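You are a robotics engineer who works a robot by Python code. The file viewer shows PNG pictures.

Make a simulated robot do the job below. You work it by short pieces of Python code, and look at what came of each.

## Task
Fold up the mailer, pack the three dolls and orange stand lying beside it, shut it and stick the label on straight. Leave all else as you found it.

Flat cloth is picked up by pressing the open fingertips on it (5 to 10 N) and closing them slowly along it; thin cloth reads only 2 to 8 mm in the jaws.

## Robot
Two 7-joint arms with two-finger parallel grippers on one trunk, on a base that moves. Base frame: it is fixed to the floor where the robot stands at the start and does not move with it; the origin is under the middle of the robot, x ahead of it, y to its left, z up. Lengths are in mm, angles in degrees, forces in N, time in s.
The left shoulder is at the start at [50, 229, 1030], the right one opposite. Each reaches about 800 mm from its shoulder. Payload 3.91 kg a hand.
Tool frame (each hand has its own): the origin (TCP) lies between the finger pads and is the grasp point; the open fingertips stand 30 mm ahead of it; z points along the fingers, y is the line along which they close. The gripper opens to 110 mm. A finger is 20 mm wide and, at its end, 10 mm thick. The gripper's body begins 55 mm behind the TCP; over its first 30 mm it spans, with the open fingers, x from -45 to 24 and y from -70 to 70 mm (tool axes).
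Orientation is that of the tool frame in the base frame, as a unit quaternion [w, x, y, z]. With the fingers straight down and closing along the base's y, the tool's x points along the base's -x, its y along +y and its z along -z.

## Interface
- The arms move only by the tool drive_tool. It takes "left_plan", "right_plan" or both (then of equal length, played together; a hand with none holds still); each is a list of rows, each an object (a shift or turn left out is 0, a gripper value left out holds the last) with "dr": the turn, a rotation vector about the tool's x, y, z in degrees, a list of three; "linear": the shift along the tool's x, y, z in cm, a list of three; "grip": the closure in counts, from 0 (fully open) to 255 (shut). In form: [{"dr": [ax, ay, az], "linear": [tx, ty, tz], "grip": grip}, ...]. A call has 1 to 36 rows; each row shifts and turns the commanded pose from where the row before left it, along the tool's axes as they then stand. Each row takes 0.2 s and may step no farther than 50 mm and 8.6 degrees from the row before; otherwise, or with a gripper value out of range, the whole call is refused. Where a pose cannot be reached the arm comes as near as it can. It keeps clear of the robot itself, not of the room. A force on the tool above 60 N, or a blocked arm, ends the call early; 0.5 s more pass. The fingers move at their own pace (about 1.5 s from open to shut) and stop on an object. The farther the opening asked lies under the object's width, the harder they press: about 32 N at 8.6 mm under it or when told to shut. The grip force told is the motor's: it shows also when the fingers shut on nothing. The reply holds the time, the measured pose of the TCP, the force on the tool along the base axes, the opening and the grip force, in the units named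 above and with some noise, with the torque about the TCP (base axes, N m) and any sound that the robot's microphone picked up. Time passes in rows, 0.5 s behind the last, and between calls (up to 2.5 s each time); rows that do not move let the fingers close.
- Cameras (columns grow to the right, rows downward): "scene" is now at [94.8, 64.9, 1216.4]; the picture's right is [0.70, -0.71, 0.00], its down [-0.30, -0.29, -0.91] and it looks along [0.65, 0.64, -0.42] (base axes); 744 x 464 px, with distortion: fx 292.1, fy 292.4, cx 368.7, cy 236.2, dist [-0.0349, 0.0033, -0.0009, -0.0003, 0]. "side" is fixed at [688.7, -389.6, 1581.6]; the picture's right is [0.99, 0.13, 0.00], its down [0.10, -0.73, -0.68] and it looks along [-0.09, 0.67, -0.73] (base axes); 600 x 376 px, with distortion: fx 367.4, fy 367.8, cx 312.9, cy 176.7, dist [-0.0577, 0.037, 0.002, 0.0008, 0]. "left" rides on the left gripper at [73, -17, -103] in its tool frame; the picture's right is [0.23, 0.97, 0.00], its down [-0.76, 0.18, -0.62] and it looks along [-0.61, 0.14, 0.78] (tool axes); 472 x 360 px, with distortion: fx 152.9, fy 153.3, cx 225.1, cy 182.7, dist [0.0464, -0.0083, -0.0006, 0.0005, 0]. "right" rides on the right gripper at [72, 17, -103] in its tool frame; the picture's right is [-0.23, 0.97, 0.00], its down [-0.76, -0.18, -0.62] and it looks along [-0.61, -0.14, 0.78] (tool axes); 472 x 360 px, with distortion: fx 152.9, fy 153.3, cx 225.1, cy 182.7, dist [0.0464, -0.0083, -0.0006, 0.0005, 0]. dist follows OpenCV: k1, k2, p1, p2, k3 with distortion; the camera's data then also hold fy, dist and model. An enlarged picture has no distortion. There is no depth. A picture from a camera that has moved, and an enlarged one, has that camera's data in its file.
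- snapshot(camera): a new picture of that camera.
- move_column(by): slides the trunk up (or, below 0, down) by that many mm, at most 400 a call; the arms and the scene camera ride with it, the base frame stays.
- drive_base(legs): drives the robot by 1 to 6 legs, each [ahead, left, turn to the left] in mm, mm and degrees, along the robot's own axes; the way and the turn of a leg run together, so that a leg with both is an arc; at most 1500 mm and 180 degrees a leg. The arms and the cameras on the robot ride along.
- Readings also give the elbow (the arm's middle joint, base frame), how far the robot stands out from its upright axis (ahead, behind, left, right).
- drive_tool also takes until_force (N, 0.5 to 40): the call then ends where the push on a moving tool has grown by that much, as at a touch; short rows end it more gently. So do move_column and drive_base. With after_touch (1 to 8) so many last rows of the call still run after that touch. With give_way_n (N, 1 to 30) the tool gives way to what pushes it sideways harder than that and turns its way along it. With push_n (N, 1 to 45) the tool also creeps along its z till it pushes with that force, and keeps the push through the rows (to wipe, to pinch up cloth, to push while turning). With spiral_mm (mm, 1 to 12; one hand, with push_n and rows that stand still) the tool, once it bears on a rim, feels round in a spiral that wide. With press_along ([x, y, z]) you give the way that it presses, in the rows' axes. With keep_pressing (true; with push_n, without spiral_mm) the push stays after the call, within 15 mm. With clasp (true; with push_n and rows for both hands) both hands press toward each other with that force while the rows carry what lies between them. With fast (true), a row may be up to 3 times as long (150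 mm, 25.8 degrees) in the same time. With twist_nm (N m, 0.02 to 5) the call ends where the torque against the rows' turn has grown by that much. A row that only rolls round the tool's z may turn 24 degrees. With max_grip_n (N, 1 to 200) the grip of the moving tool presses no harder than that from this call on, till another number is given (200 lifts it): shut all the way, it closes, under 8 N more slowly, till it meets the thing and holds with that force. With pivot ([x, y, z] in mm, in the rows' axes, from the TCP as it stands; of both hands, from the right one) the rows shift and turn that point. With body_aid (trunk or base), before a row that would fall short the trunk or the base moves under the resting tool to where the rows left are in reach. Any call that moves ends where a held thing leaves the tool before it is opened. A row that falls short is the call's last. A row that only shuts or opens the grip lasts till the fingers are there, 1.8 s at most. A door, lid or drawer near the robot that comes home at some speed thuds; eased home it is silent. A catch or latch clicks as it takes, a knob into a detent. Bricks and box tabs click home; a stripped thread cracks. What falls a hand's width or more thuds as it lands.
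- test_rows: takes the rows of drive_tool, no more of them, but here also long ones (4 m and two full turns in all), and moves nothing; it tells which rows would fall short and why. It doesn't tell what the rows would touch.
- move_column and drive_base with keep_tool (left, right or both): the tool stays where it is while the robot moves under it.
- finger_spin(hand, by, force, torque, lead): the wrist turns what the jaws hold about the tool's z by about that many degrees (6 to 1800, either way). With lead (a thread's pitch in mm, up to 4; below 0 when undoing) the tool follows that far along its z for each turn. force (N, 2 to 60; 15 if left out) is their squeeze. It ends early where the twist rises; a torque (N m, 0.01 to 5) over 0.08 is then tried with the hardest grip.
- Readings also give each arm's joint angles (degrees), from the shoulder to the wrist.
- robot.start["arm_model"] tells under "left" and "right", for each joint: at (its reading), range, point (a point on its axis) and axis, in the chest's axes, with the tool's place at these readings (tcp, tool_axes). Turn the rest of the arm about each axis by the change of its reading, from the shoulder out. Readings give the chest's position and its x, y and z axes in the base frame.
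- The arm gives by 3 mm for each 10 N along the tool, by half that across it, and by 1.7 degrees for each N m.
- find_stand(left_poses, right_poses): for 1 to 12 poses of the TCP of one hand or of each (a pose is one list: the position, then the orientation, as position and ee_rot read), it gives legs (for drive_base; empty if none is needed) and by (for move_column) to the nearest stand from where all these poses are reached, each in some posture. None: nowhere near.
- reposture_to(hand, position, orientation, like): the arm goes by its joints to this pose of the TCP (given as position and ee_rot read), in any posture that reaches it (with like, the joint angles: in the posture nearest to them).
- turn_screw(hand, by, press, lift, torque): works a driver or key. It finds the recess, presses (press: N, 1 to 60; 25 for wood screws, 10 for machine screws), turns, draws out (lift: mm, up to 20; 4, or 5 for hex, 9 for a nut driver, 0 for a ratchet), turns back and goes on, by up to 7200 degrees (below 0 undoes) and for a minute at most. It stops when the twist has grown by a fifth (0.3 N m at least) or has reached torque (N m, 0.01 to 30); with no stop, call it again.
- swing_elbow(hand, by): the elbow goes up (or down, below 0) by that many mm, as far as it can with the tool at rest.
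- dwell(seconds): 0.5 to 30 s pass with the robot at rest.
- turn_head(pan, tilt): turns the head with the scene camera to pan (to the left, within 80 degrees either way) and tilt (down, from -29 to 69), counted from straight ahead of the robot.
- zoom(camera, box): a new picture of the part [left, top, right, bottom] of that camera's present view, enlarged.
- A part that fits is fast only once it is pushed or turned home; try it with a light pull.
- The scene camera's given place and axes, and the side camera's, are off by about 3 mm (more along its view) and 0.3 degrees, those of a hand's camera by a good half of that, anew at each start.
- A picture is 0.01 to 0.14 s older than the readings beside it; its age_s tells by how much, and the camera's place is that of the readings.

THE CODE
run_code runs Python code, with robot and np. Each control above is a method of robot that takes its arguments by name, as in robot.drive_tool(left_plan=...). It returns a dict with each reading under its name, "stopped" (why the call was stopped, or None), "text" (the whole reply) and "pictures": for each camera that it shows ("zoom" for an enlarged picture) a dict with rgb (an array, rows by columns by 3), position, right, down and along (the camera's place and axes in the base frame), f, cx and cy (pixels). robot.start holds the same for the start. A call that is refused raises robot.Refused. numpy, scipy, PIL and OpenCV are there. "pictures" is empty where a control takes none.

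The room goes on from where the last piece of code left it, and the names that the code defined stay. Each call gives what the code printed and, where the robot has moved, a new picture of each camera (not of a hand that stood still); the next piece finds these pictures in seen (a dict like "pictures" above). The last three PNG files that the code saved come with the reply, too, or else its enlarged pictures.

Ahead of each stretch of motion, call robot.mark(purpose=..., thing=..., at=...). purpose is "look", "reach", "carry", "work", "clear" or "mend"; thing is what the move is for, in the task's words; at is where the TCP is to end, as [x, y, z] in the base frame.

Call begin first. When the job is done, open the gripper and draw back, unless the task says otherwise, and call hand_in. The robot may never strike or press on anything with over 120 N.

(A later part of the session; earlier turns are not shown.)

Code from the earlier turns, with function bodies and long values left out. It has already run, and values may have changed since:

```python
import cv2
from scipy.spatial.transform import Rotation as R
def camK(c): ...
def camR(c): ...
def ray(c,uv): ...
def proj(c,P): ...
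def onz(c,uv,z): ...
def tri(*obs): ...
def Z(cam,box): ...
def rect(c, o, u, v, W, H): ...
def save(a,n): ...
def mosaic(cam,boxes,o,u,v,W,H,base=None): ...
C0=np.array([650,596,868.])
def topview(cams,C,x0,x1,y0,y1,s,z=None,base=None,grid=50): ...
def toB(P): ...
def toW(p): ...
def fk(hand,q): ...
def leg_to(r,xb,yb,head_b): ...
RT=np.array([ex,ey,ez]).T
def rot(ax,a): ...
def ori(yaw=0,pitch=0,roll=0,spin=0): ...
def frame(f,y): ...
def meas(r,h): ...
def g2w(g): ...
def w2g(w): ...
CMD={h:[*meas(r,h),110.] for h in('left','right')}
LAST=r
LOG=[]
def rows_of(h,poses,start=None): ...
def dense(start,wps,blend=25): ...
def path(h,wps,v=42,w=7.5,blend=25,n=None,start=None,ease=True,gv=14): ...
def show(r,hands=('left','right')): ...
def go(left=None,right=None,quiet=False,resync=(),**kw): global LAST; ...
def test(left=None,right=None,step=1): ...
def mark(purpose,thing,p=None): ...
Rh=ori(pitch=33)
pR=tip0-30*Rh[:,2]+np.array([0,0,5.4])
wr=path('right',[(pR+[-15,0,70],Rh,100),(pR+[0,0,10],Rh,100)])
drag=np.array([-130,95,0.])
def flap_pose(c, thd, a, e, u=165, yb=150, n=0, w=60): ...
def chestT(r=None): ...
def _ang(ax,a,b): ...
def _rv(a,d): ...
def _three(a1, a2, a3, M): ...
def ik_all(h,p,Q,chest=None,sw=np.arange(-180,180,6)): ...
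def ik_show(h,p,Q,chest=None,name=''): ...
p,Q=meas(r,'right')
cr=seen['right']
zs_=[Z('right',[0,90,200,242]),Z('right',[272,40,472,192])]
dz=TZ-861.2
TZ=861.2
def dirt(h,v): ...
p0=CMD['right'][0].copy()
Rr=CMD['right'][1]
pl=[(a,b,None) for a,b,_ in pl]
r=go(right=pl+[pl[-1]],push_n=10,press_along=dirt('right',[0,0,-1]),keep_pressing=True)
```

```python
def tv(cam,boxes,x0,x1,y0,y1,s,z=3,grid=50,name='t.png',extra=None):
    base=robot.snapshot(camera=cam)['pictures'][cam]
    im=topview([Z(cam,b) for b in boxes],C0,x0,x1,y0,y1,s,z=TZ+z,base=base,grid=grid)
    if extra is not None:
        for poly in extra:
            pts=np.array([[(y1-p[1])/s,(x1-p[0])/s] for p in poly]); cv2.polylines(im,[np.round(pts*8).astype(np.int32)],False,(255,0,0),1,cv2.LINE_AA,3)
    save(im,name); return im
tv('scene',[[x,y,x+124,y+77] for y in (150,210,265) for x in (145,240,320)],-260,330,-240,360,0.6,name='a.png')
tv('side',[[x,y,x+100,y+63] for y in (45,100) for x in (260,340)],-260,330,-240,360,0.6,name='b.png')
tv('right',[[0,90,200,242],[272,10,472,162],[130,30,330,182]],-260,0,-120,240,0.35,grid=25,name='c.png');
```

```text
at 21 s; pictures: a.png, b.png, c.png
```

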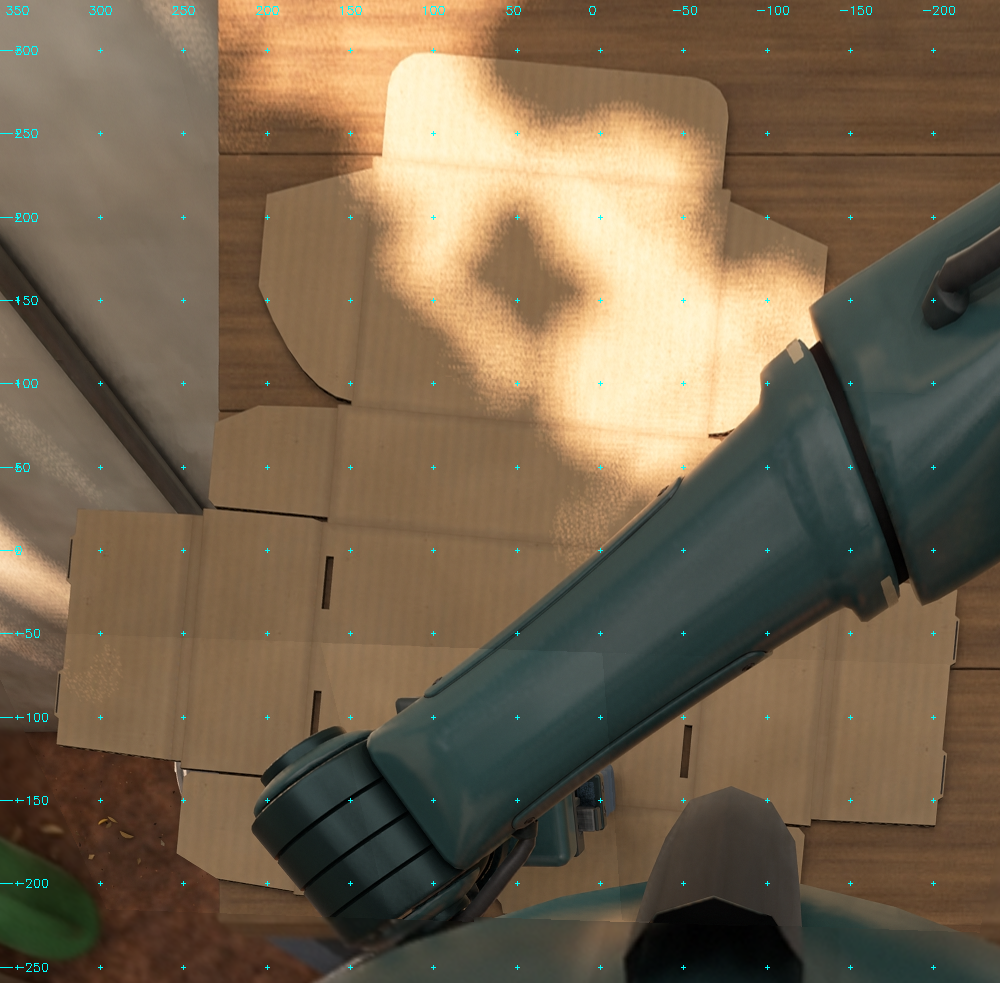

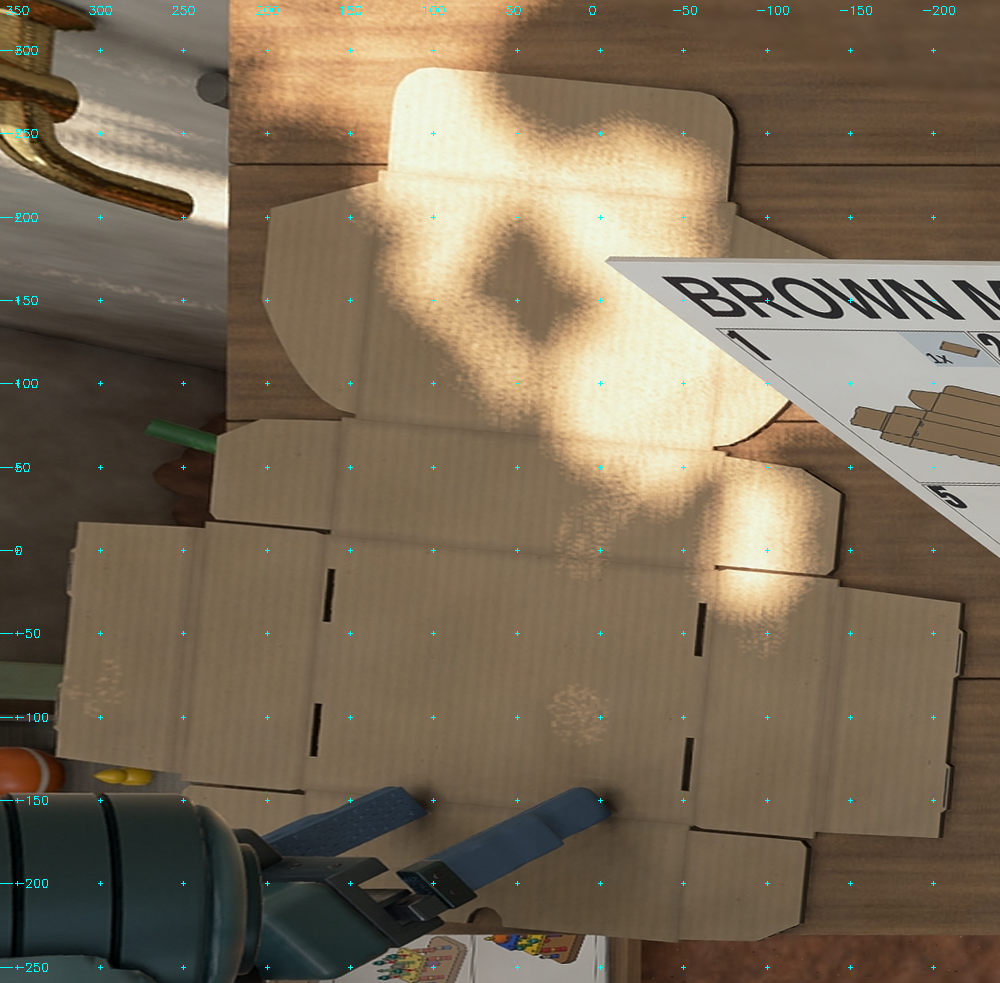

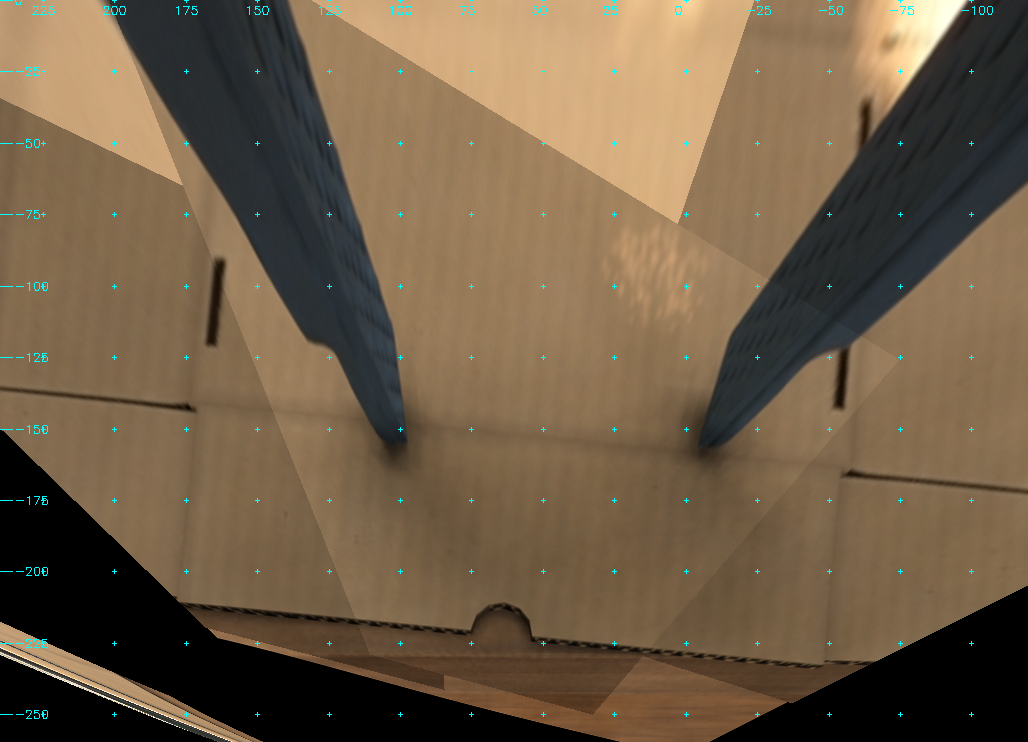

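```python
cB=np.array([-77,55.5,0.]); aB=-5.6
def B(p): return cB+rot('z',aB)@np.array(p,float)
def BR(Q): return rot('z',aB)@Q
Rv=BR(ori()); pv=B([0,-45,33])
mark('mend','mailer',pv)
go(right=path('right',[(CMD['right'][0]+[10,-4,16],ori(pitch=27)),(pv+[-6,0,12],Rv),(pv+[0,0,3],Rv)],blend=10),quiet=True)
p0=CMD['right'][0].copy()
r=go(right=[(p0+[0,0,-1.2*k],Rv,None) for k in range(1,8)],until_force=3)
p0=CMD['right'][0].copy()
cB=np.array([-115,95,0.]); aB=3
p1=B([0,-45,0]); p1[2]=p0[2]
pl=[(p0,Rv,None)]*3+[(a,b,None) for a,b,_ in path('right',[(p1,BR(ori()))],v=7)]
mark('carry','mailer',p1)
r=go(right=pl+[pl[-1]],push_n=15,keep_pressing=True)
tv('side',[[x,y,x+100,y+63] for y in (45,100) for x in (250,335)],-280,330,-240,400,0.6,name='b.png')
tv('right',[[0,60,240,242],[232,10,472,192],[110,0,350,182]],-280,0,-80,280,0.35,grid=25,name='c.png');
```

```text
t 24.0 stopped: stopped in row 4 (right hand): the force on the tool changed by as much as was asked; the commanded pose now lies on the row's line, as far along as the tool got
 left: p [-175.8  401.   361.9] -cmd [0. 0. 0.] rot err [0. 0. 0.] F [-0.3  0.5  0.6] T [-0.01  0.    0.  ] w 110.1 gf 0.0 q [18, 108, 2, 98, 110, -108, 9] elb [-457.  435.  453.]
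 right: p [-82.   11.8  32.5] -cmd [-0.6  1.1  4.9] rot err [-0.2  0.2 -0.6] F [ 0.2  0.1 -0.1] T [ 0.01 -0.01 -0.02] w 100.5 gf 0.1 q [78, -8, -101, 68, -97, 77, -99] elb [-173. -266.  290.]
  | right joints allow a turn about the tool's z of: [290.0, -70.0]
  | stops so far: 1
  | stopped in row 4 (right hand): the force on the tool changed by as much as was asked; the commanded pose now lies on the row's line, as far along as the tool got
t 26.8 stopped: None
 left: p [-176.9  399.9  362.7] -cmd [-1.1 -1.   0.8] rot err [0. 0. 0.] F [-0.3  0.5 -0.5] T [0.03 0.01 0.04] w 110.1 gf 0.1 q [18, 108, 2, 98, 110, -108, 9] elb [-457.  435.  453.]
 right: p [-108.9   46.7   32.4] -cmd [ 3.7 -3.3 -0.1] rot err [-0.1 -0.4  0.7] F [ 4.1 -4.6 15.7] T [ 0.07 -0.06 -0.16] w 100.6 gf 0.3 q [78, -13, -102, 66, -98, 77, -102] elb [-180. -236.  290.]
  | right joints allow a turn about the tool's z of: [280.0, -70.0]
  | stops so far: 1
at 27 s; pictures: scene, right, side, b.png, c.png
```

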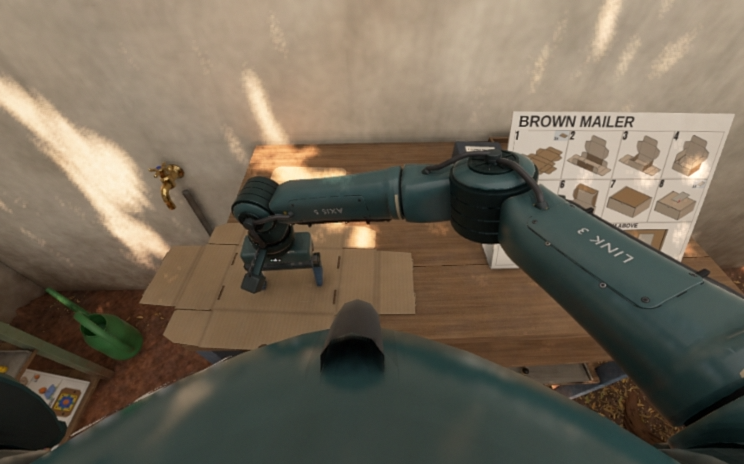

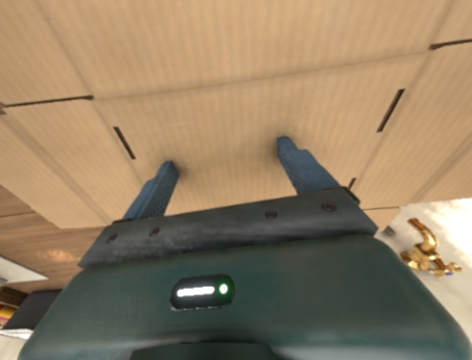

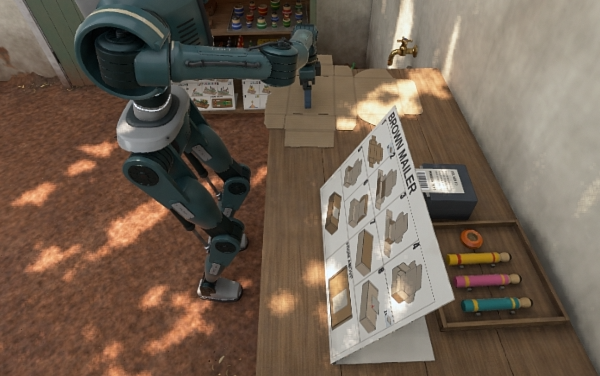

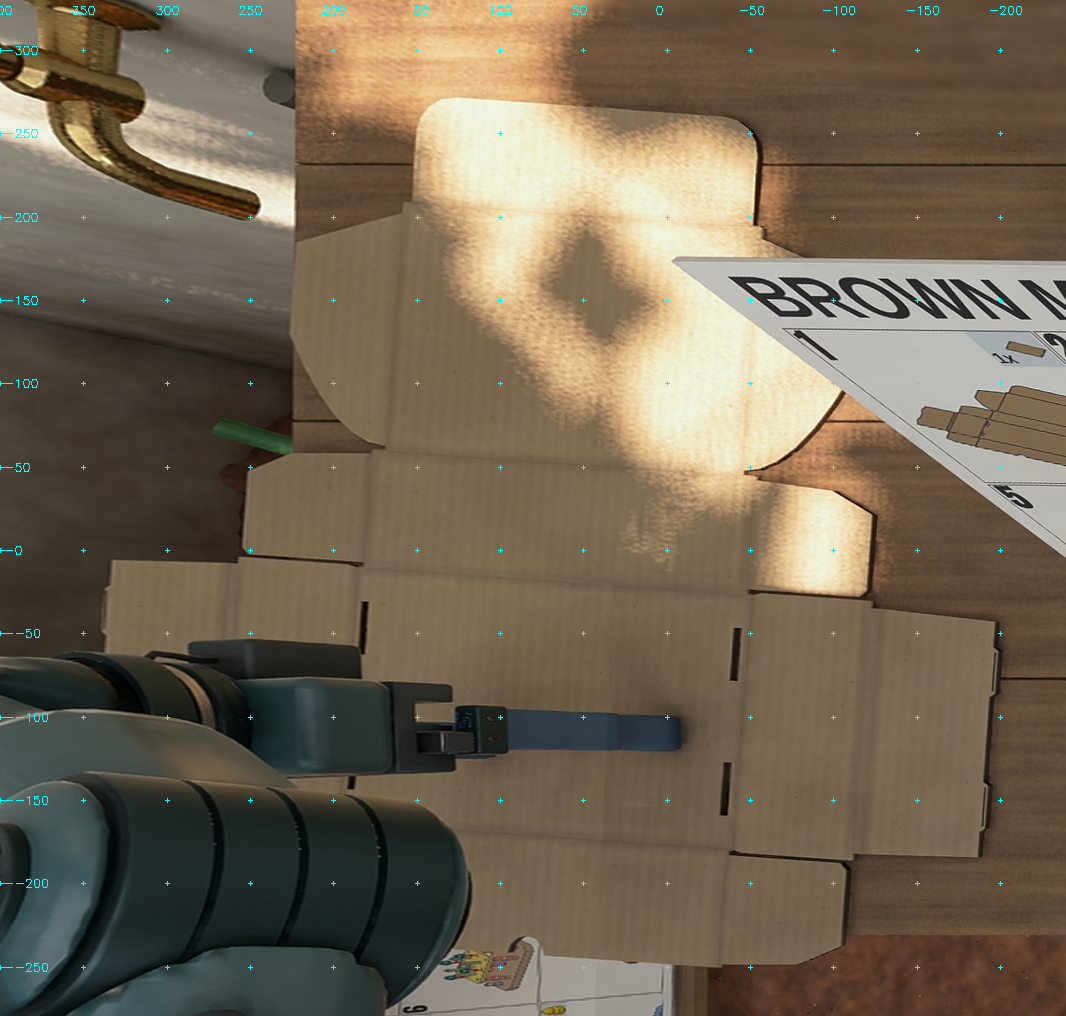

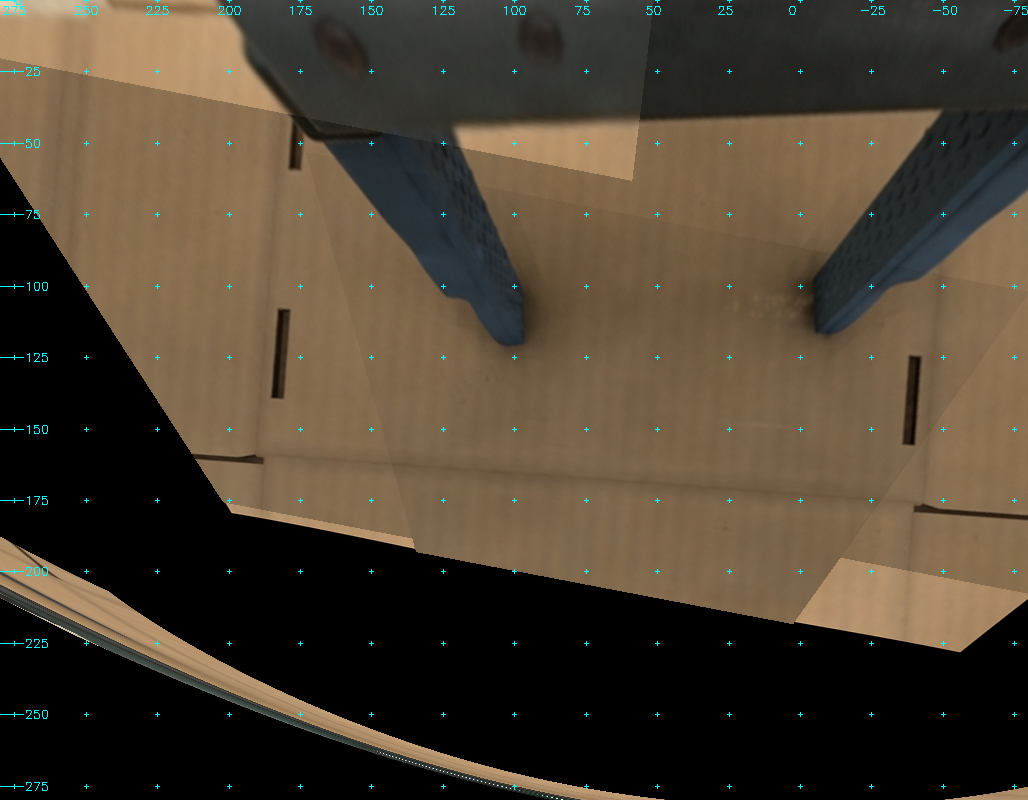

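```python
XB=75.8
def flap_pose(thd,a,e,u=160,yb=135,n=None,w=80,side=1):
    # pad of the finger behind/under the flap: tip at (u,yb,n) in the lid's frame
    Rl=rot('y',-thd); a=np.radians(a); e=np.radians(e)
    f=np.array([np.sin(a),-side*np.cos(a)*np.cos(e),-np.cos(a)*np.sin(e)]); m=np.array([0,-side*np.sin(e),np.cos(e)])
    if n is None: n=(yb-107.2)*np.tan(e)-1.5
    F=frame(f,-side*m); tcp=np.array([u,side*yb,n])-30*f+m*w/2
    return B(np.array([XB,0,1.5])+Rl@tcp), BR(Rl@F), w
cB=np.array([-103,112,0.]); aB=-4
cp,cR=chestT()
for dzc in (0,-60):
    for a in (40,50):
        ik_show('left',*flap_pose(0,a,35,yb=145,n=-25)[:2],chest=(cp+[0,0,dzc],cR),name=f'{dzc} {a} start')
        ik_show('left',*flap_pose(25,a-10,35)[:2],chest=(cp+[0,0,dzc],cR),name=f'{dzc} {a} 25')
print(LAST['trunk travel left (down, up)'])
```

```text
0 40 start d=577
   j6 1 sw -6 .. 144 n 26 best 114 [67, 47, -105, 46, 8, 42, 134] m 38 E [-244.  345.  267.]
   j6 -1 sw -6 .. 144 n 22 best 12 [37, 22, 11, 46, 74, -70, -18] m 44 E [-268.  254.  141.]
0 40 25 d=524
   j6 1 sw -6 .. 132 n 24 best 102 [65, 63, -89, 70, 4, 40, 119] m 53 E [-304.  400.  291.]
   j6 -1 sw -6 .. 132 n 20 best 42 [26, 40, -7, 70, 109, -60, -25] m 55 E [-328.  332.  152.]
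0 50 start d=553
   j6 1 sw -6 .. 144 n 26 best 108 [61, 52, -96, 58, 17, 29, 121] m 51 E [-269.  364.  257.]
   j6 -1 sw -6 .. 144 n 23 best 42 [28, 34, -13, 58, 101, -46, -15] m 56 E [-313.  303.  137.]
0 50 25 d=507
   j6 1 sw -6 .. 132 n 24 best 96 [50, 64, -74, 76, 12, 33, 106] m 66 E [-327.  404.  264.]
   j6 -1 sw -6 .. 132 n 21 best 36 [19, 35, 1, 76, 108, -52, -27] m 56 E [-351.  312.  123.]
-60 40 start d=553
   j6 1 sw -6 .. 138 n 15 best 114 [78, 53, -111, 58, 5, 38, 141] m 31 E [-255.  369.  250.]
   j6 -1 sw -6 .. 138 n 21 best 48 [38, 40, -21, 58, 102, -57, -5] m 56 E [-289.  328.  118.]
-60 40 25 d=505
   j6 1 sw -6 .. 168 n 28 best 102 [78, 67, -97, 76, 1, 38, 126] m 46 E [-313.  412.  266.]
   j6 -1 sw -6 .. 168 n 25 best 42 [29, 43, -6, 76, 107, -61, -15] m 54 E [-324.  345.  108.]
-60 50 start d=527
   j6 1 sw -6 .. 138 n 13 best 108 [71, 58, -101, 68, 13, 24, 129] m 43 E [-279.  385.  236.]
   j6 -1 sw -6 .. 138 n 22 best 48 [29, 40, -17, 68, 99, -44, -1] m 63 E [-320.  331.   97.]
-60 50 25 d=484
   j6 1 sw -6 .. 168 n 28 best 96 [60, 69, -78, 83, 9, 29, 115] m 57 E [-335.  418.  237.]
   j6 -1 sw -6 .. 168 n 25 best 36 [21, 38, 2, 83, 103, -53, -15] m 61 E [-346.  325.   75.]
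[-440.0, 63.0]
at 27 s; pictures: none, as the robot has not moved
```

```python
p0=CMD['right'][0].copy(); N=11; pl=[]
CMD['right'][1]=meas(LAST,'right')[1] if False else CMD['right'][1]
for k in range(1,N+1):
    s=k/N; pt=35*s; Q=ori(yaw=3,pitch=pt)
    c0=p0+30*ori(yaw=3)[:,2]+8*ori(yaw=3)[:,0]+np.array([0,88,0])*s
    pl.append((c0-30*Q[:,2]-8*Q[:,0],Q,None))
test(right=pl)
mark('carry','mailer',pl[-1][0])
r=go(right=pl+[pl[-1]],push_n=16,press_along=dirt('right',[0.28,0,-0.96]),keep_pressing=True)
tv('side',[[x,y,x+100,y+63] for y in (45,100) for x in (250,335)],-280,330,-240,400,0.6,name='b.png')
tv('right',[[0,60,240,242],[232,10,472,192],[110,0,350,182]],-280,0,-40,320,0.35,grid=25,name='c.png');
```

```text
test 11 rows, step 1 : right hand would fall short: row 9, 10, 11 (row 9: the arm would meet the robot's body; short by 4.0 mm and 2.0 degrees; no clear posture reaches the last pose from here; it does with the base 71.0 mm ahead and 71.0 to the left; it does with the tool turned by [6.0, 12.0, 6.0] degrees about the base axes; with body_aid the robot looks for a place from which the rows are in reach)
t 29.1 stopped: None
 left: p [-178.3  401.1  362.2] -cmd [-2.5  0.1  0.3] rot err [-0.1 -0.   0. ] F [-0.3  0.2  0.3] T [ 0.01 -0.01 -0.01] w 110.1 gf 0.1 q [18, 108, 2, 98, 110, -108, 9] elb [-456.  436.  456.]
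 right: p [-128.5  116.6   33.5] -cmd [ -0.9 -17.2   1.9] rot err [0.4 6.8 0.4] F [-0.5 -4.5 19.1] T [ 0.02 -0.06 -0.04] w 100.1 gf 0.1 q [65, -23, -98, 69, -141, 85, -87] elb [-220. -184.  239.]
  | right hand out of reach, approached as far as the arm can: row 9 (row 9: the arm would meet the robot's body; short by 3.0 mm and 1.0 degrees)
  | right joints allow a turn about the tool's z of: [20.0, -80.0]
  | stops so far: 1
at 29 s; pictures: scene, right, side, b.png, c.png
```

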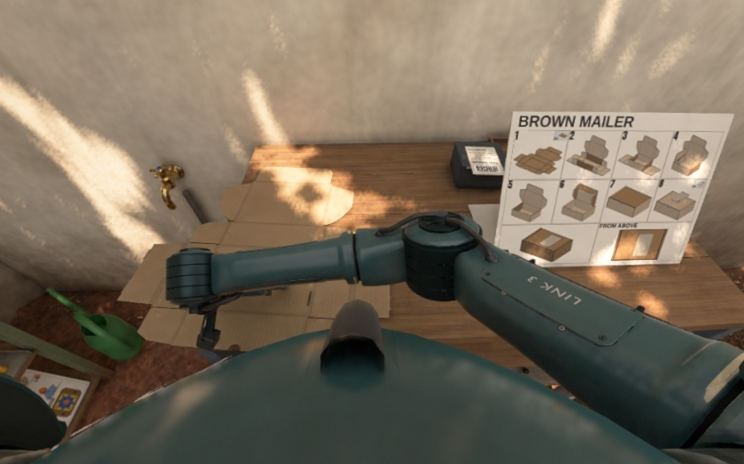

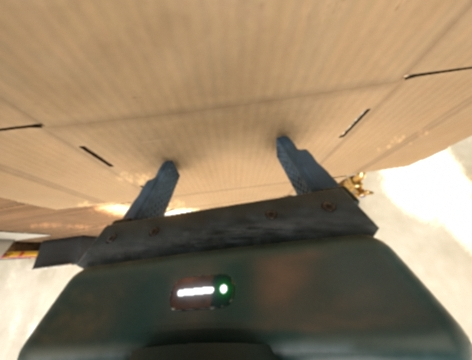

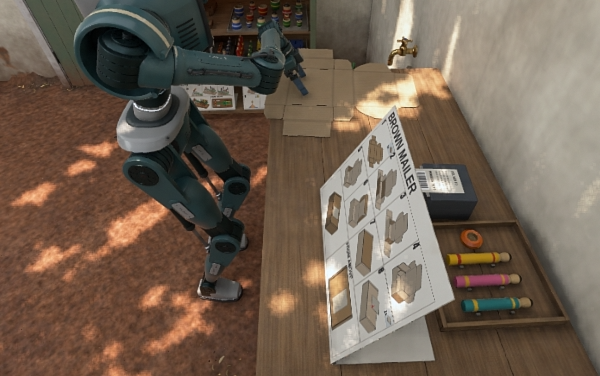

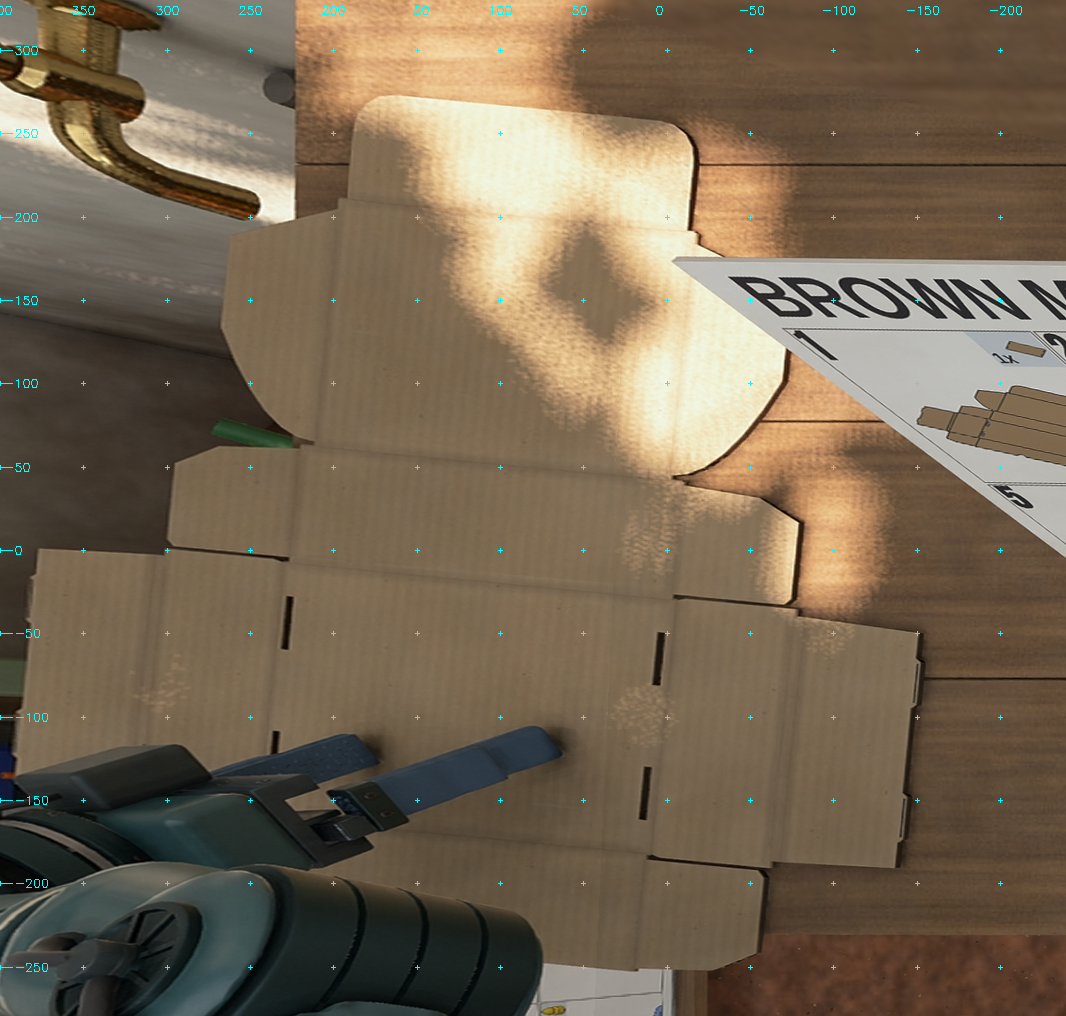

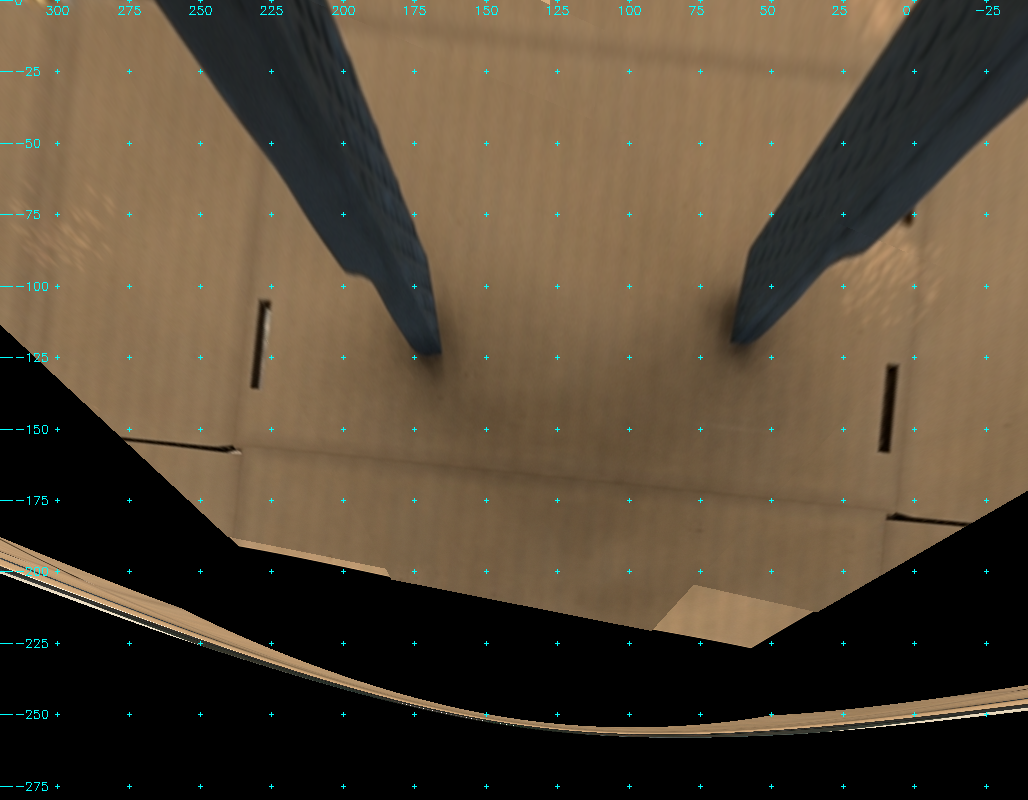

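```python
CMD['right'][0],CMD['right'][1]=meas(LAST,'right')
cB=np.array([-92.4,118,0.]); aB=-5.7
def quat(Q):
    q=R.from_matrix(RT@Q).as_quat(); return [float(q[3]),float(q[0]),float(q[1]),float(q[2])]
def repost(h,p,Q,like=None):
    global LAST
    kw={} if like is None else {'like':[float(v) for v in like]}
    r=robot.reposture_to(hand=h,position=[float(v) for v in toW(p)],orientation=quat(Q),**kw); LAST=r; LOG.append(r)
    CMD[h][0]=np.array(p,float); CMD[h][1]=Q; show(r); return r
def ok(**kw):
    t=test(**kw); return 'every row is in reach' in t['text']
P0=flap_pose(0,42,35,u=140,yb=215,n=25,w=110)
P1=flap_pose(0,42,35,u=172,yb=143,n=-27,w=80)
ik_show('left',*P0[:2],name='P0'); ik_show('left',*P1[:2],name='P1'); print(P0[0],P1[0])
o,_=ik_all('left',*P0[:2]); like=min([x for x in o if x['q'][5]<0],key=lambda x:abs(x['s']-48))['q']; print(like)
mark('reach','mailer lid',P1[0])
r=repost('left',P0[0],P0[1],like)
```

```text
P0 d=582
   j6 1 sw -6 .. 144 n 26 best 120 [77, 51, -114, 43, 11, 51, 137] m 33 E [-251.  363.  304.]
   j6 -1 sw -6 .. 144 n 22 best 24 [42, 33, 2, 43, 86, -73, -16] m 41 E [-266.  303.  179.]
P1 d=598
   j6 1 sw -6 .. 150 n 27 best 96 [60, 38, -83, 31, -13, 49, 141] m 29 E [-232.  310.  233.]
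   j6 -1 sw -6 .. 150 n 22 best -6 [47, 18, 23, 31, 61, -71, -27] m 29 E [-231.  235.  172.]
[122.39268611 299.27891919  84.34087326] [147.93795439 233.01779258  20.05359259]
[ 43.74430599  41.66265665 -21.54303642  43.29093052 108.55676326
 -64.25164231 -17.0513443 ]
t 32.6 stopped: None
 left: p [122.8 299.3  84.7] -cmd [ 0.4 -0.   0.4] rot err [-0.1 -0.2  0.1] F [-0.2  0.2 -1.3] T [-0.01  0.    0.  ] w 110.1 gf 0.1 q [44, 42, -23, 44, 110, -64, -17] elb [-275.  340.  203.]
 right: p [-128.5  116.7   33.5] -cmd [0.  0.1 0. ] rot err [-0.1 -0.   0. ] F [-1.8 -5.1 20.2] T [-0.03 -0.07 -0.09] w 100.1 gf 0.1 q [65, -23, -98, 69, -141, 85, -87] elb [-218. -185.  237.]
  | stops so far: 1
at 33 s; pictures: scene, left, side
```

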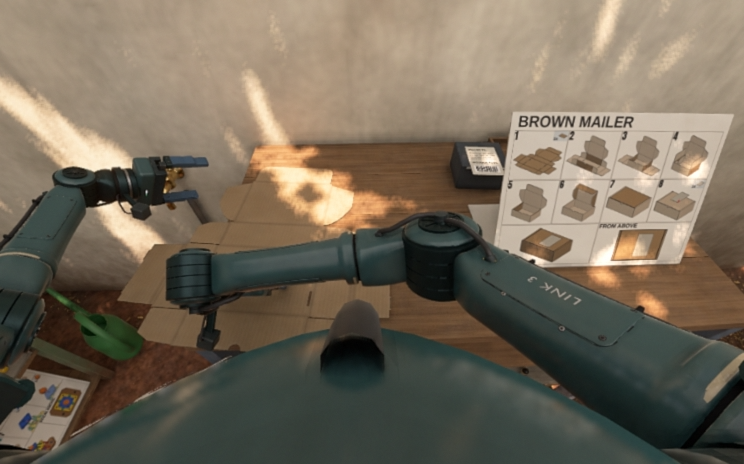

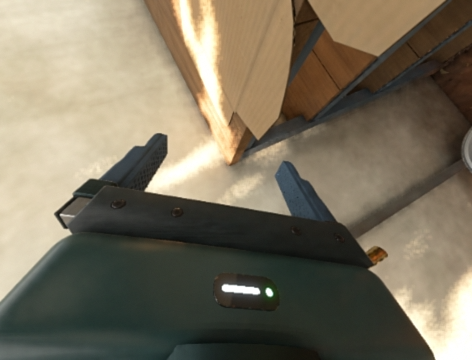

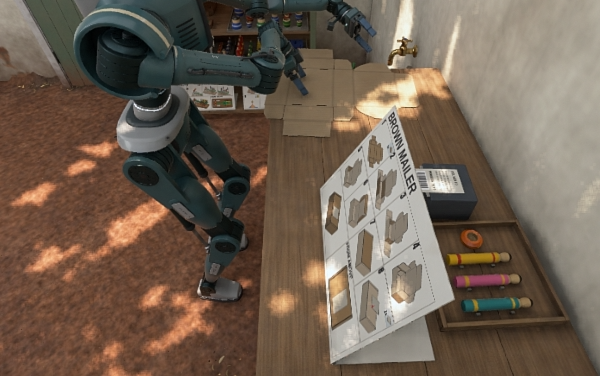

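```python
def panels(f=0,b=0,lid=0,tuck=0,fl=(0,0),fe=(0,0),be=(0,0),so=(0,0),s1=(0,0),s2=(0,0),zh=1.5,c=None,a=None):
    # angles in degrees; pairs are (left,right). returns polygons in the table frame
    c=cB if c is None else c; a=aB if a is None else a
    def Tm(p,Rm): M=np.eye(4); M[:3,:3]=Rm; M[:3,3]=p; return M
    out={}
    def add(n,M,pts): 
        P=np.array([[x,y,0,1] for x,y in pts+pts[:1]]); out[n]=(P@M.T)[:,:3]
    M0=Tm(c+[0,0,zh],rot('z',a))
    add('base',M0,[(-75.8,-119),(75.8,-119),(75.8,119),(-75.8,119)])
    Mf=M0@Tm([-75.8,0,0],rot('y',f)); add('front',Mf,[(0,-115.3),(-70.7,-115.3),(-70.7,115.3),(0,115.3)])
    Mb=M0@Tm([75.8,0,0],rot('y',-b)); add('back',Mb,[(0,-115.3),(72.2,-115.3),(72.2,115.3),(0,115.3)])
    Ml=Mb@Tm([72.2,0,0],rot('y',-lid)); add('lid',Ml,[(0,-107.2),(149,-107.2),(149,107.2),(0,107.2)])
    Mt=Ml@Tm([149,0,0],rot('y',-tuck)); add('tuck',Mt,[(0,-102.3),(48,-102.3),(61,-97),(66.5,-84),(66.5,84),(61,97),(48,102.3),(0,102.3)])
    for i,(s,n) in enumerate(((1,'L'),(-1,'R'))):
        ear=[(2.5,0),(2.5,68),(6,71.7),(53,71.7),(66,47),(69,0)]
        add('fe'+n,Mf@Tm([0,s*115.3,0],rot('x',s*fe[i])),[(-x,s*y) for x,y in ear])
        add('be'+n,Mb@Tm([0,s*115.3,0],rot('x',s*be[i])),[(x,s*y) for x,y in ear])
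        add('fl'+n,Ml@Tm([0,s*107.2,0],rot('x',s*fl[i])),[(x,s*y) for x,y in [(2,0),(4,9),(11,21),(22,33),(42,48),(66,61.5),(121.5,61.5),(142.5,0)]])
        Mo=M0@Tm([0,s*119.1,0],rot('x',s*so[i])); add('so'+n,Mo,[(-77.7,0),(77.7,0),(77.7,s*70.5),(-77.7,s*70.5)])
        M1=Mo@Tm([0,s*70.5,0],rot('x',s*s1[i])); add('sp'+n,M1,[(-74,0),(74,0),(74,s*8.7),(-74,s*8.7)])
        M2=M1@Tm([0,s*8.7,0],rot('x',s*s2[i])); add('in'+n,M2,[(-73.7,0),(73.7,0),(71.3,s*66.2),(-71.3,s*66.2)])
    return out
def overlay(c,polys,name=None,col=(255,0,0),im=None):
    im=np.ascontiguousarray(c['rgb']).copy() if im is None else im
    for P in (polys.values() if isinstance(polys,dict) else polys):
        P=np.array(P); PP=np.concatenate([np.linspace(P[i],P[i+1],8) for i in range(len(P)-1)])
        uv=proj(c,toW(PP)); uv=uv[(np.abs(uv)<3000).all(1)]
        if len(uv)>1: cv2.polylines(im,[np.round(uv*8).astype(np.int32)],False,col,1,cv2.LINE_AA,3)
    if name: save(im,name)
    return im
def fingers(p,Q,w):
    out=[]
    for s in(1,-1):
        for y in (w/2,w/2+10): out.append([p+Q@np.array(v) for v in [(-10,s*y,-30),(-10,s*y,30),(10,s*y,30),(10,s*y,-30)]])
    return out
def hand_polys(h,r=None):
    r=r or LAST; return fingers(*meas(r,h),r[h+'_gripper_width'])
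def view(cam,box,polys=None,name=None,hands=()):
    c=Z(cam,box) if box is not None else robot.snapshot(camera=cam)['pictures'][cam]
    im=overlay(c,polys or [])
    for h in hands: overlay(c,hand_polys(h),col=(0,255,0),im=im)
    save(im,name or cam+'_v.png'); return c
view('left',[110,0,400,230],panels(),hands=['left']);view('scene',[100,130,400,360],panels(),hands=['left']);
P1=flap_pose(0,45,35,u=166,yb=143,n=-27,w=80)
Pm=flap_pose(0,44,35,u=150,yb=180,n=-22,w=90)
app=path('left',[Pm,P1],v=25)
def lidarc(t):
    s=np.clip(t/30,0,1); e=np.interp(t,[0,15,45,90],[35,33,18,12]); a=np.interp(t,[0,20,95],[45,40,-25])
    yb=np.interp(t,[0,8,40],[143,143,122]); u=np.interp(t,[0,20,95],[166,166,152])
    n=(yb-107.2)*np.tan(np.radians(e))*min(1,t/20)-1.5-25.5*(1-min(1,t/20))
    return flap_pose(t,a,e,u=u,yb=yb,n=n,w=np.interp(t,[0,60],[80,40]))
arc=[lidarc(t) for t in [2,5]+list(np.arange(9,96,4.5))]
ok(left=app+arc+[lidarc(t) for t in (105,115,125)])
```

```text
test 31 rows, step 1 : every row is in reach
at 33 s; pictures: scene, side, left_v.png, scene_v.png
```

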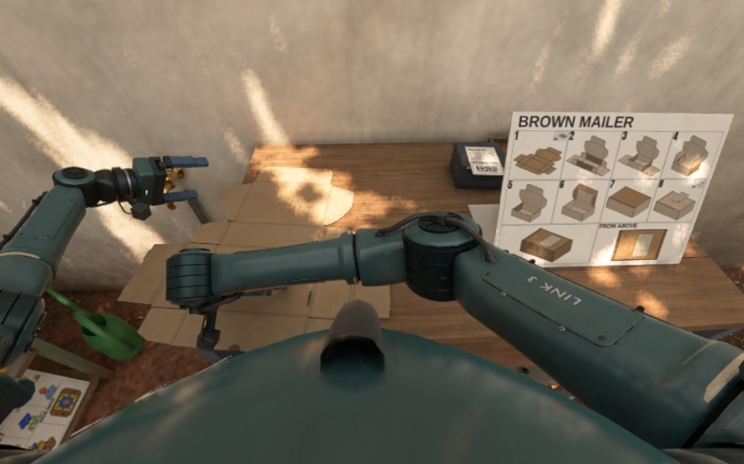

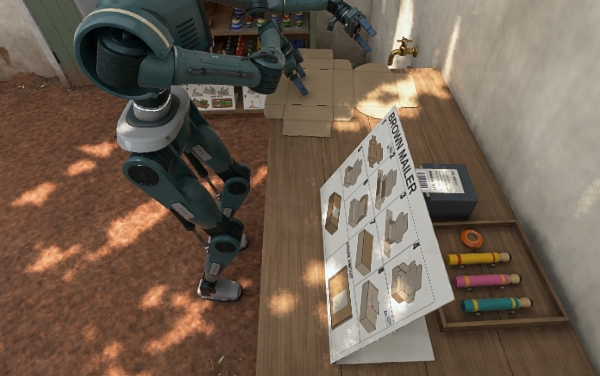

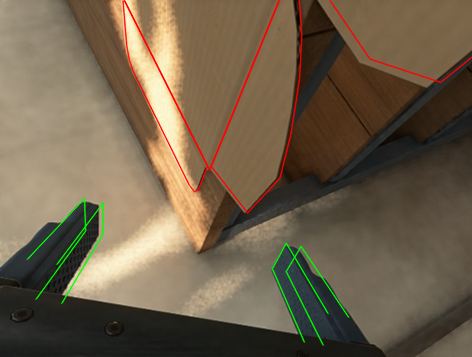

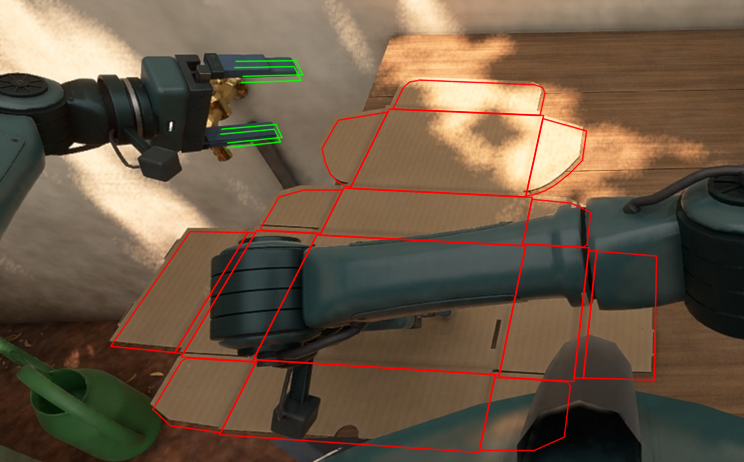

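```python
go(left=app,quiet=True)
mark('work','mailer back wall',arc[-1][0])
r=go(left=arc[:12]+[arc[11]]*2)
print([2,5]+list(np.arange(9,96,4.5))[:10])
view('side',[240,10,420,150],panels(b=49.5));view('left',None,panels(b=49.5));
```

```text
t 37.4 stopped: None
 left: p [ 70.9 245.4 139. ] -cmd [ 0.7  0.2 -1.1] rot err [-0.5 -0.1  0.5] F [ 2.6 -0.4 -0.7] T [ 0.01 -0.06  0.02] w 46.6 gf 1.0 q [46, 35, -12, 34, 122, -94, -60] elb [-254.  310.  197.]
 right: p [-128.3  116.8   33.5] -cmd [0.2 0.2 0. ] rot err [-0.1  0.1  0.3] F [-1.4 -3.6 21.3] T [ 0.02 -0.14 -0.11] w 100.1 gf 0.0 q [65, -24, -98, 69, -140, 85, -87] elb [-220. -184.  239.]
  | left_mean force: [2.1, 0.68, -0.12]
  | right_mean force: [-0.09, -4.83, 20.12]
  | left joints allow a turn about the tool's z of: [110.0, -240.0]
  | stops so far: 1
[2, 5, np.float64(9.0), np.float64(13.5), np.float64(18.0), np.float64(22.5), np.float64(27.0), np.float64(31.5), np.float64(36.0), np.float64(40.5), np.float64(45.0), np.float64(49.5)]
at 37 s; pictures: scene, left, side, side_v.png, left_v.png
```

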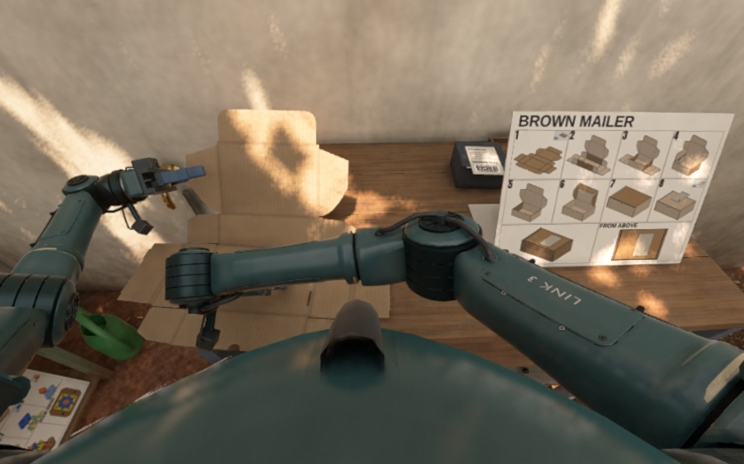

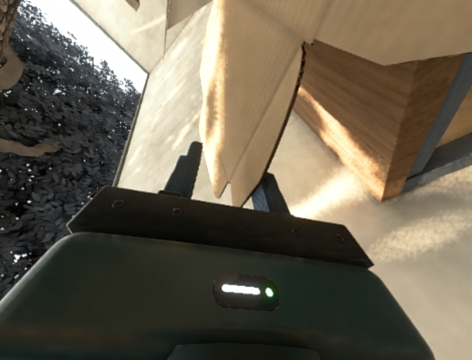

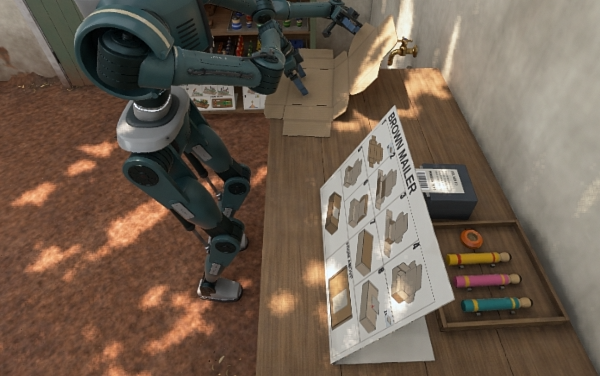

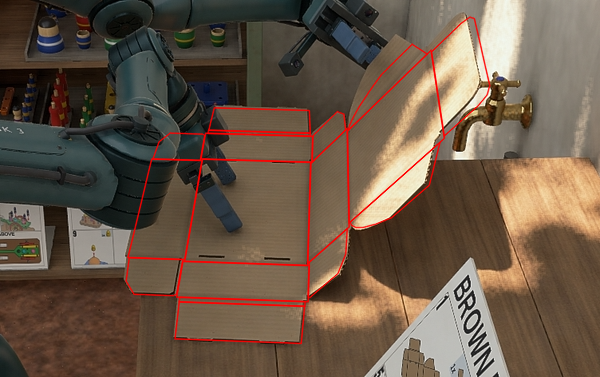

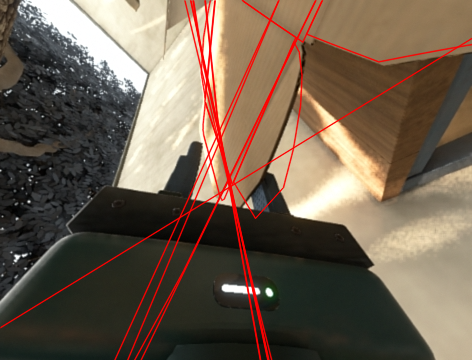

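```python
def setw(p,t,w):
    # same back-pad place, other opening
    q,Q,w0=p; return (q-Q[:,1]*(w-w0)/2,Q,w)
up=[lidarc(t) for t in list(np.arange(54,105,4.5))+[106,106]]
back=[setw(lidarc(t),t,w) for t,w in zip((102,97,92,87,83,82),(50,60,70,80,80,80))]
pl=up+back
mark('work','mailer back wall',pl[-1][0])
if ok(left=pl):
    r=go(left=up+[up[-1]])
    c1=view('side',[240,0,420,150],panels(b=106),name='a.png')
    r=go(left=back+[back[-1]]*2)
    c2=view('side',[240,0,420,150],panels(b=85),name='b.png');
```

```text
test 20 rows, step 1 : every row is in reach
t 40.5 stopped: None
 left: p [-73.7 262.7 151.8] -cmd [-0.3  1.4 -0.6] rot err [-0.2  0.2  0.2] F [ 1.3 -0.6  0.6] T [ 0.01 -0.06  0.01] w 41.1 gf 0.6 q [7, 54, 6, 85, 121, -86, -96] elb [-408.  393.  185.]
 right: p [-128.3  116.9   33.5] -cmd [0.2 0.3 0. ] rot err [-0.1  0.1  0.1] F [-0.4 -5.7 19.3] T [ 0.04 -0.11 -0.14] w 100.1 gf 0.1 q [65, -24, -98, 69, -141, 85, -87] elb [-220. -184.  239.]
  | left_mean force: [1.44, 0.11, 0.34]
  | right_mean force: [0.27, -4.64, 19.59]
  | left joints allow a turn about the tool's z of: [80.0, -290.0]
  | stops so far: 1
t 42.2 stopped: None
 left: p [-26.2 252.8 169.2] -cmd [ 1.1 -0.7  1.1] rot err [0.  0.3 0. ] F [0.9 0.4 0.1] T [0.   0.01 0.04] w 80.3 gf 0.0 q [29, 50, -9, 68, 123, -96, -76] elb [-339.  372.  190.]
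 right: p [-128.3  116.9   33.5] -cmd [0.2 0.3 0. ] rot err [-0.1  0.1  0.1] F [-1.5 -3.6 19.9] T [ 0.01 -0.1  -0.13] w 100.0 gf 0.0 q [65, -24, -98, 69, -141, 85, -87] elb [-220. -184.  239.]
  | left_mean force: [1.05, 0.85, 0.01]
  | right_mean force: [0.12, -4.59, 19.88]
  | left joints allow a turn about the tool's z of: [100.0, -260.0]
  | stops so far: 1
at 42 s; pictures: scene, left, side, a.png, b.png
```

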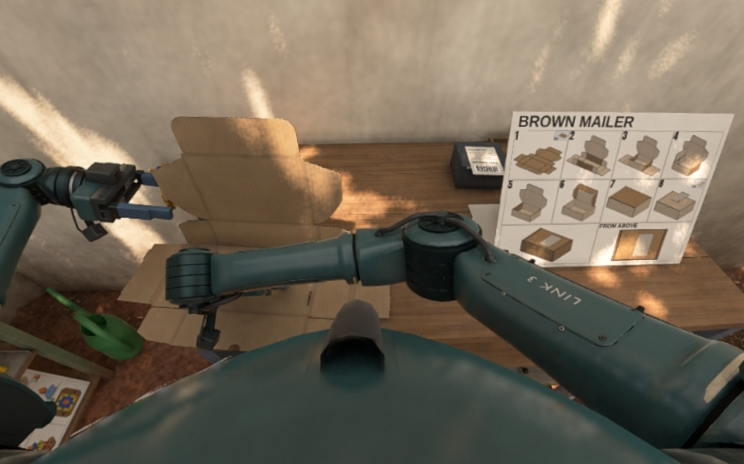

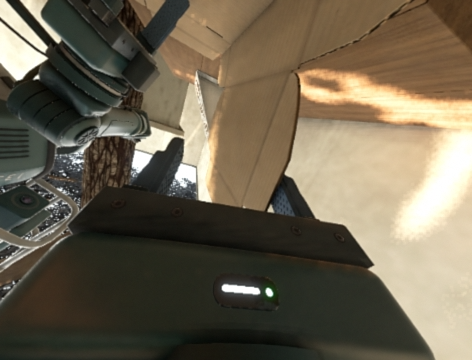

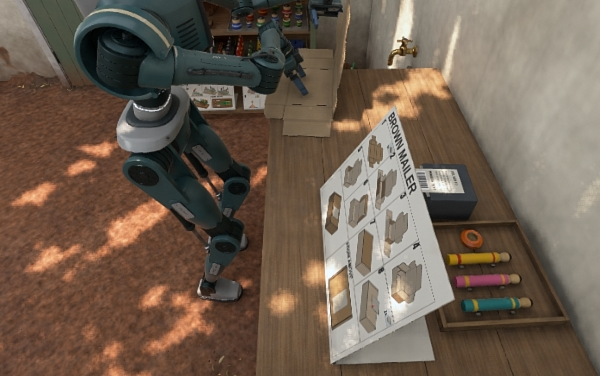

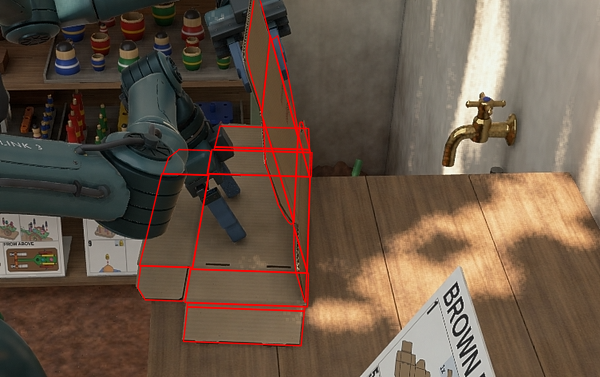

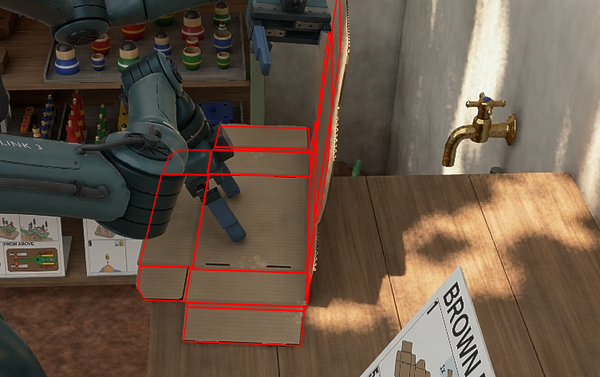

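```python
for k in range(2):
    r=robot.dwell(seconds=2.5); LAST=r
    print(r['time_s'],(RT.T@np.array(r['left_mean force'])).round(2) if 'left_mean force' in r else r['text'])
view('left',[150,60,350,220],[],name='a.png',hands=['left']);view('side',[290,50,390,150],panels(b=82),name='b.png');view('scene',[130,110,350,260],panels(b=82,fl=(12,0)),name='c.png');
```

```text
44.7 [0.98 0.36 0.51]
47.2 [1.05 0.14 0.49]
at 47 s; pictures: scene, side, a.png, b.png, c.png
```

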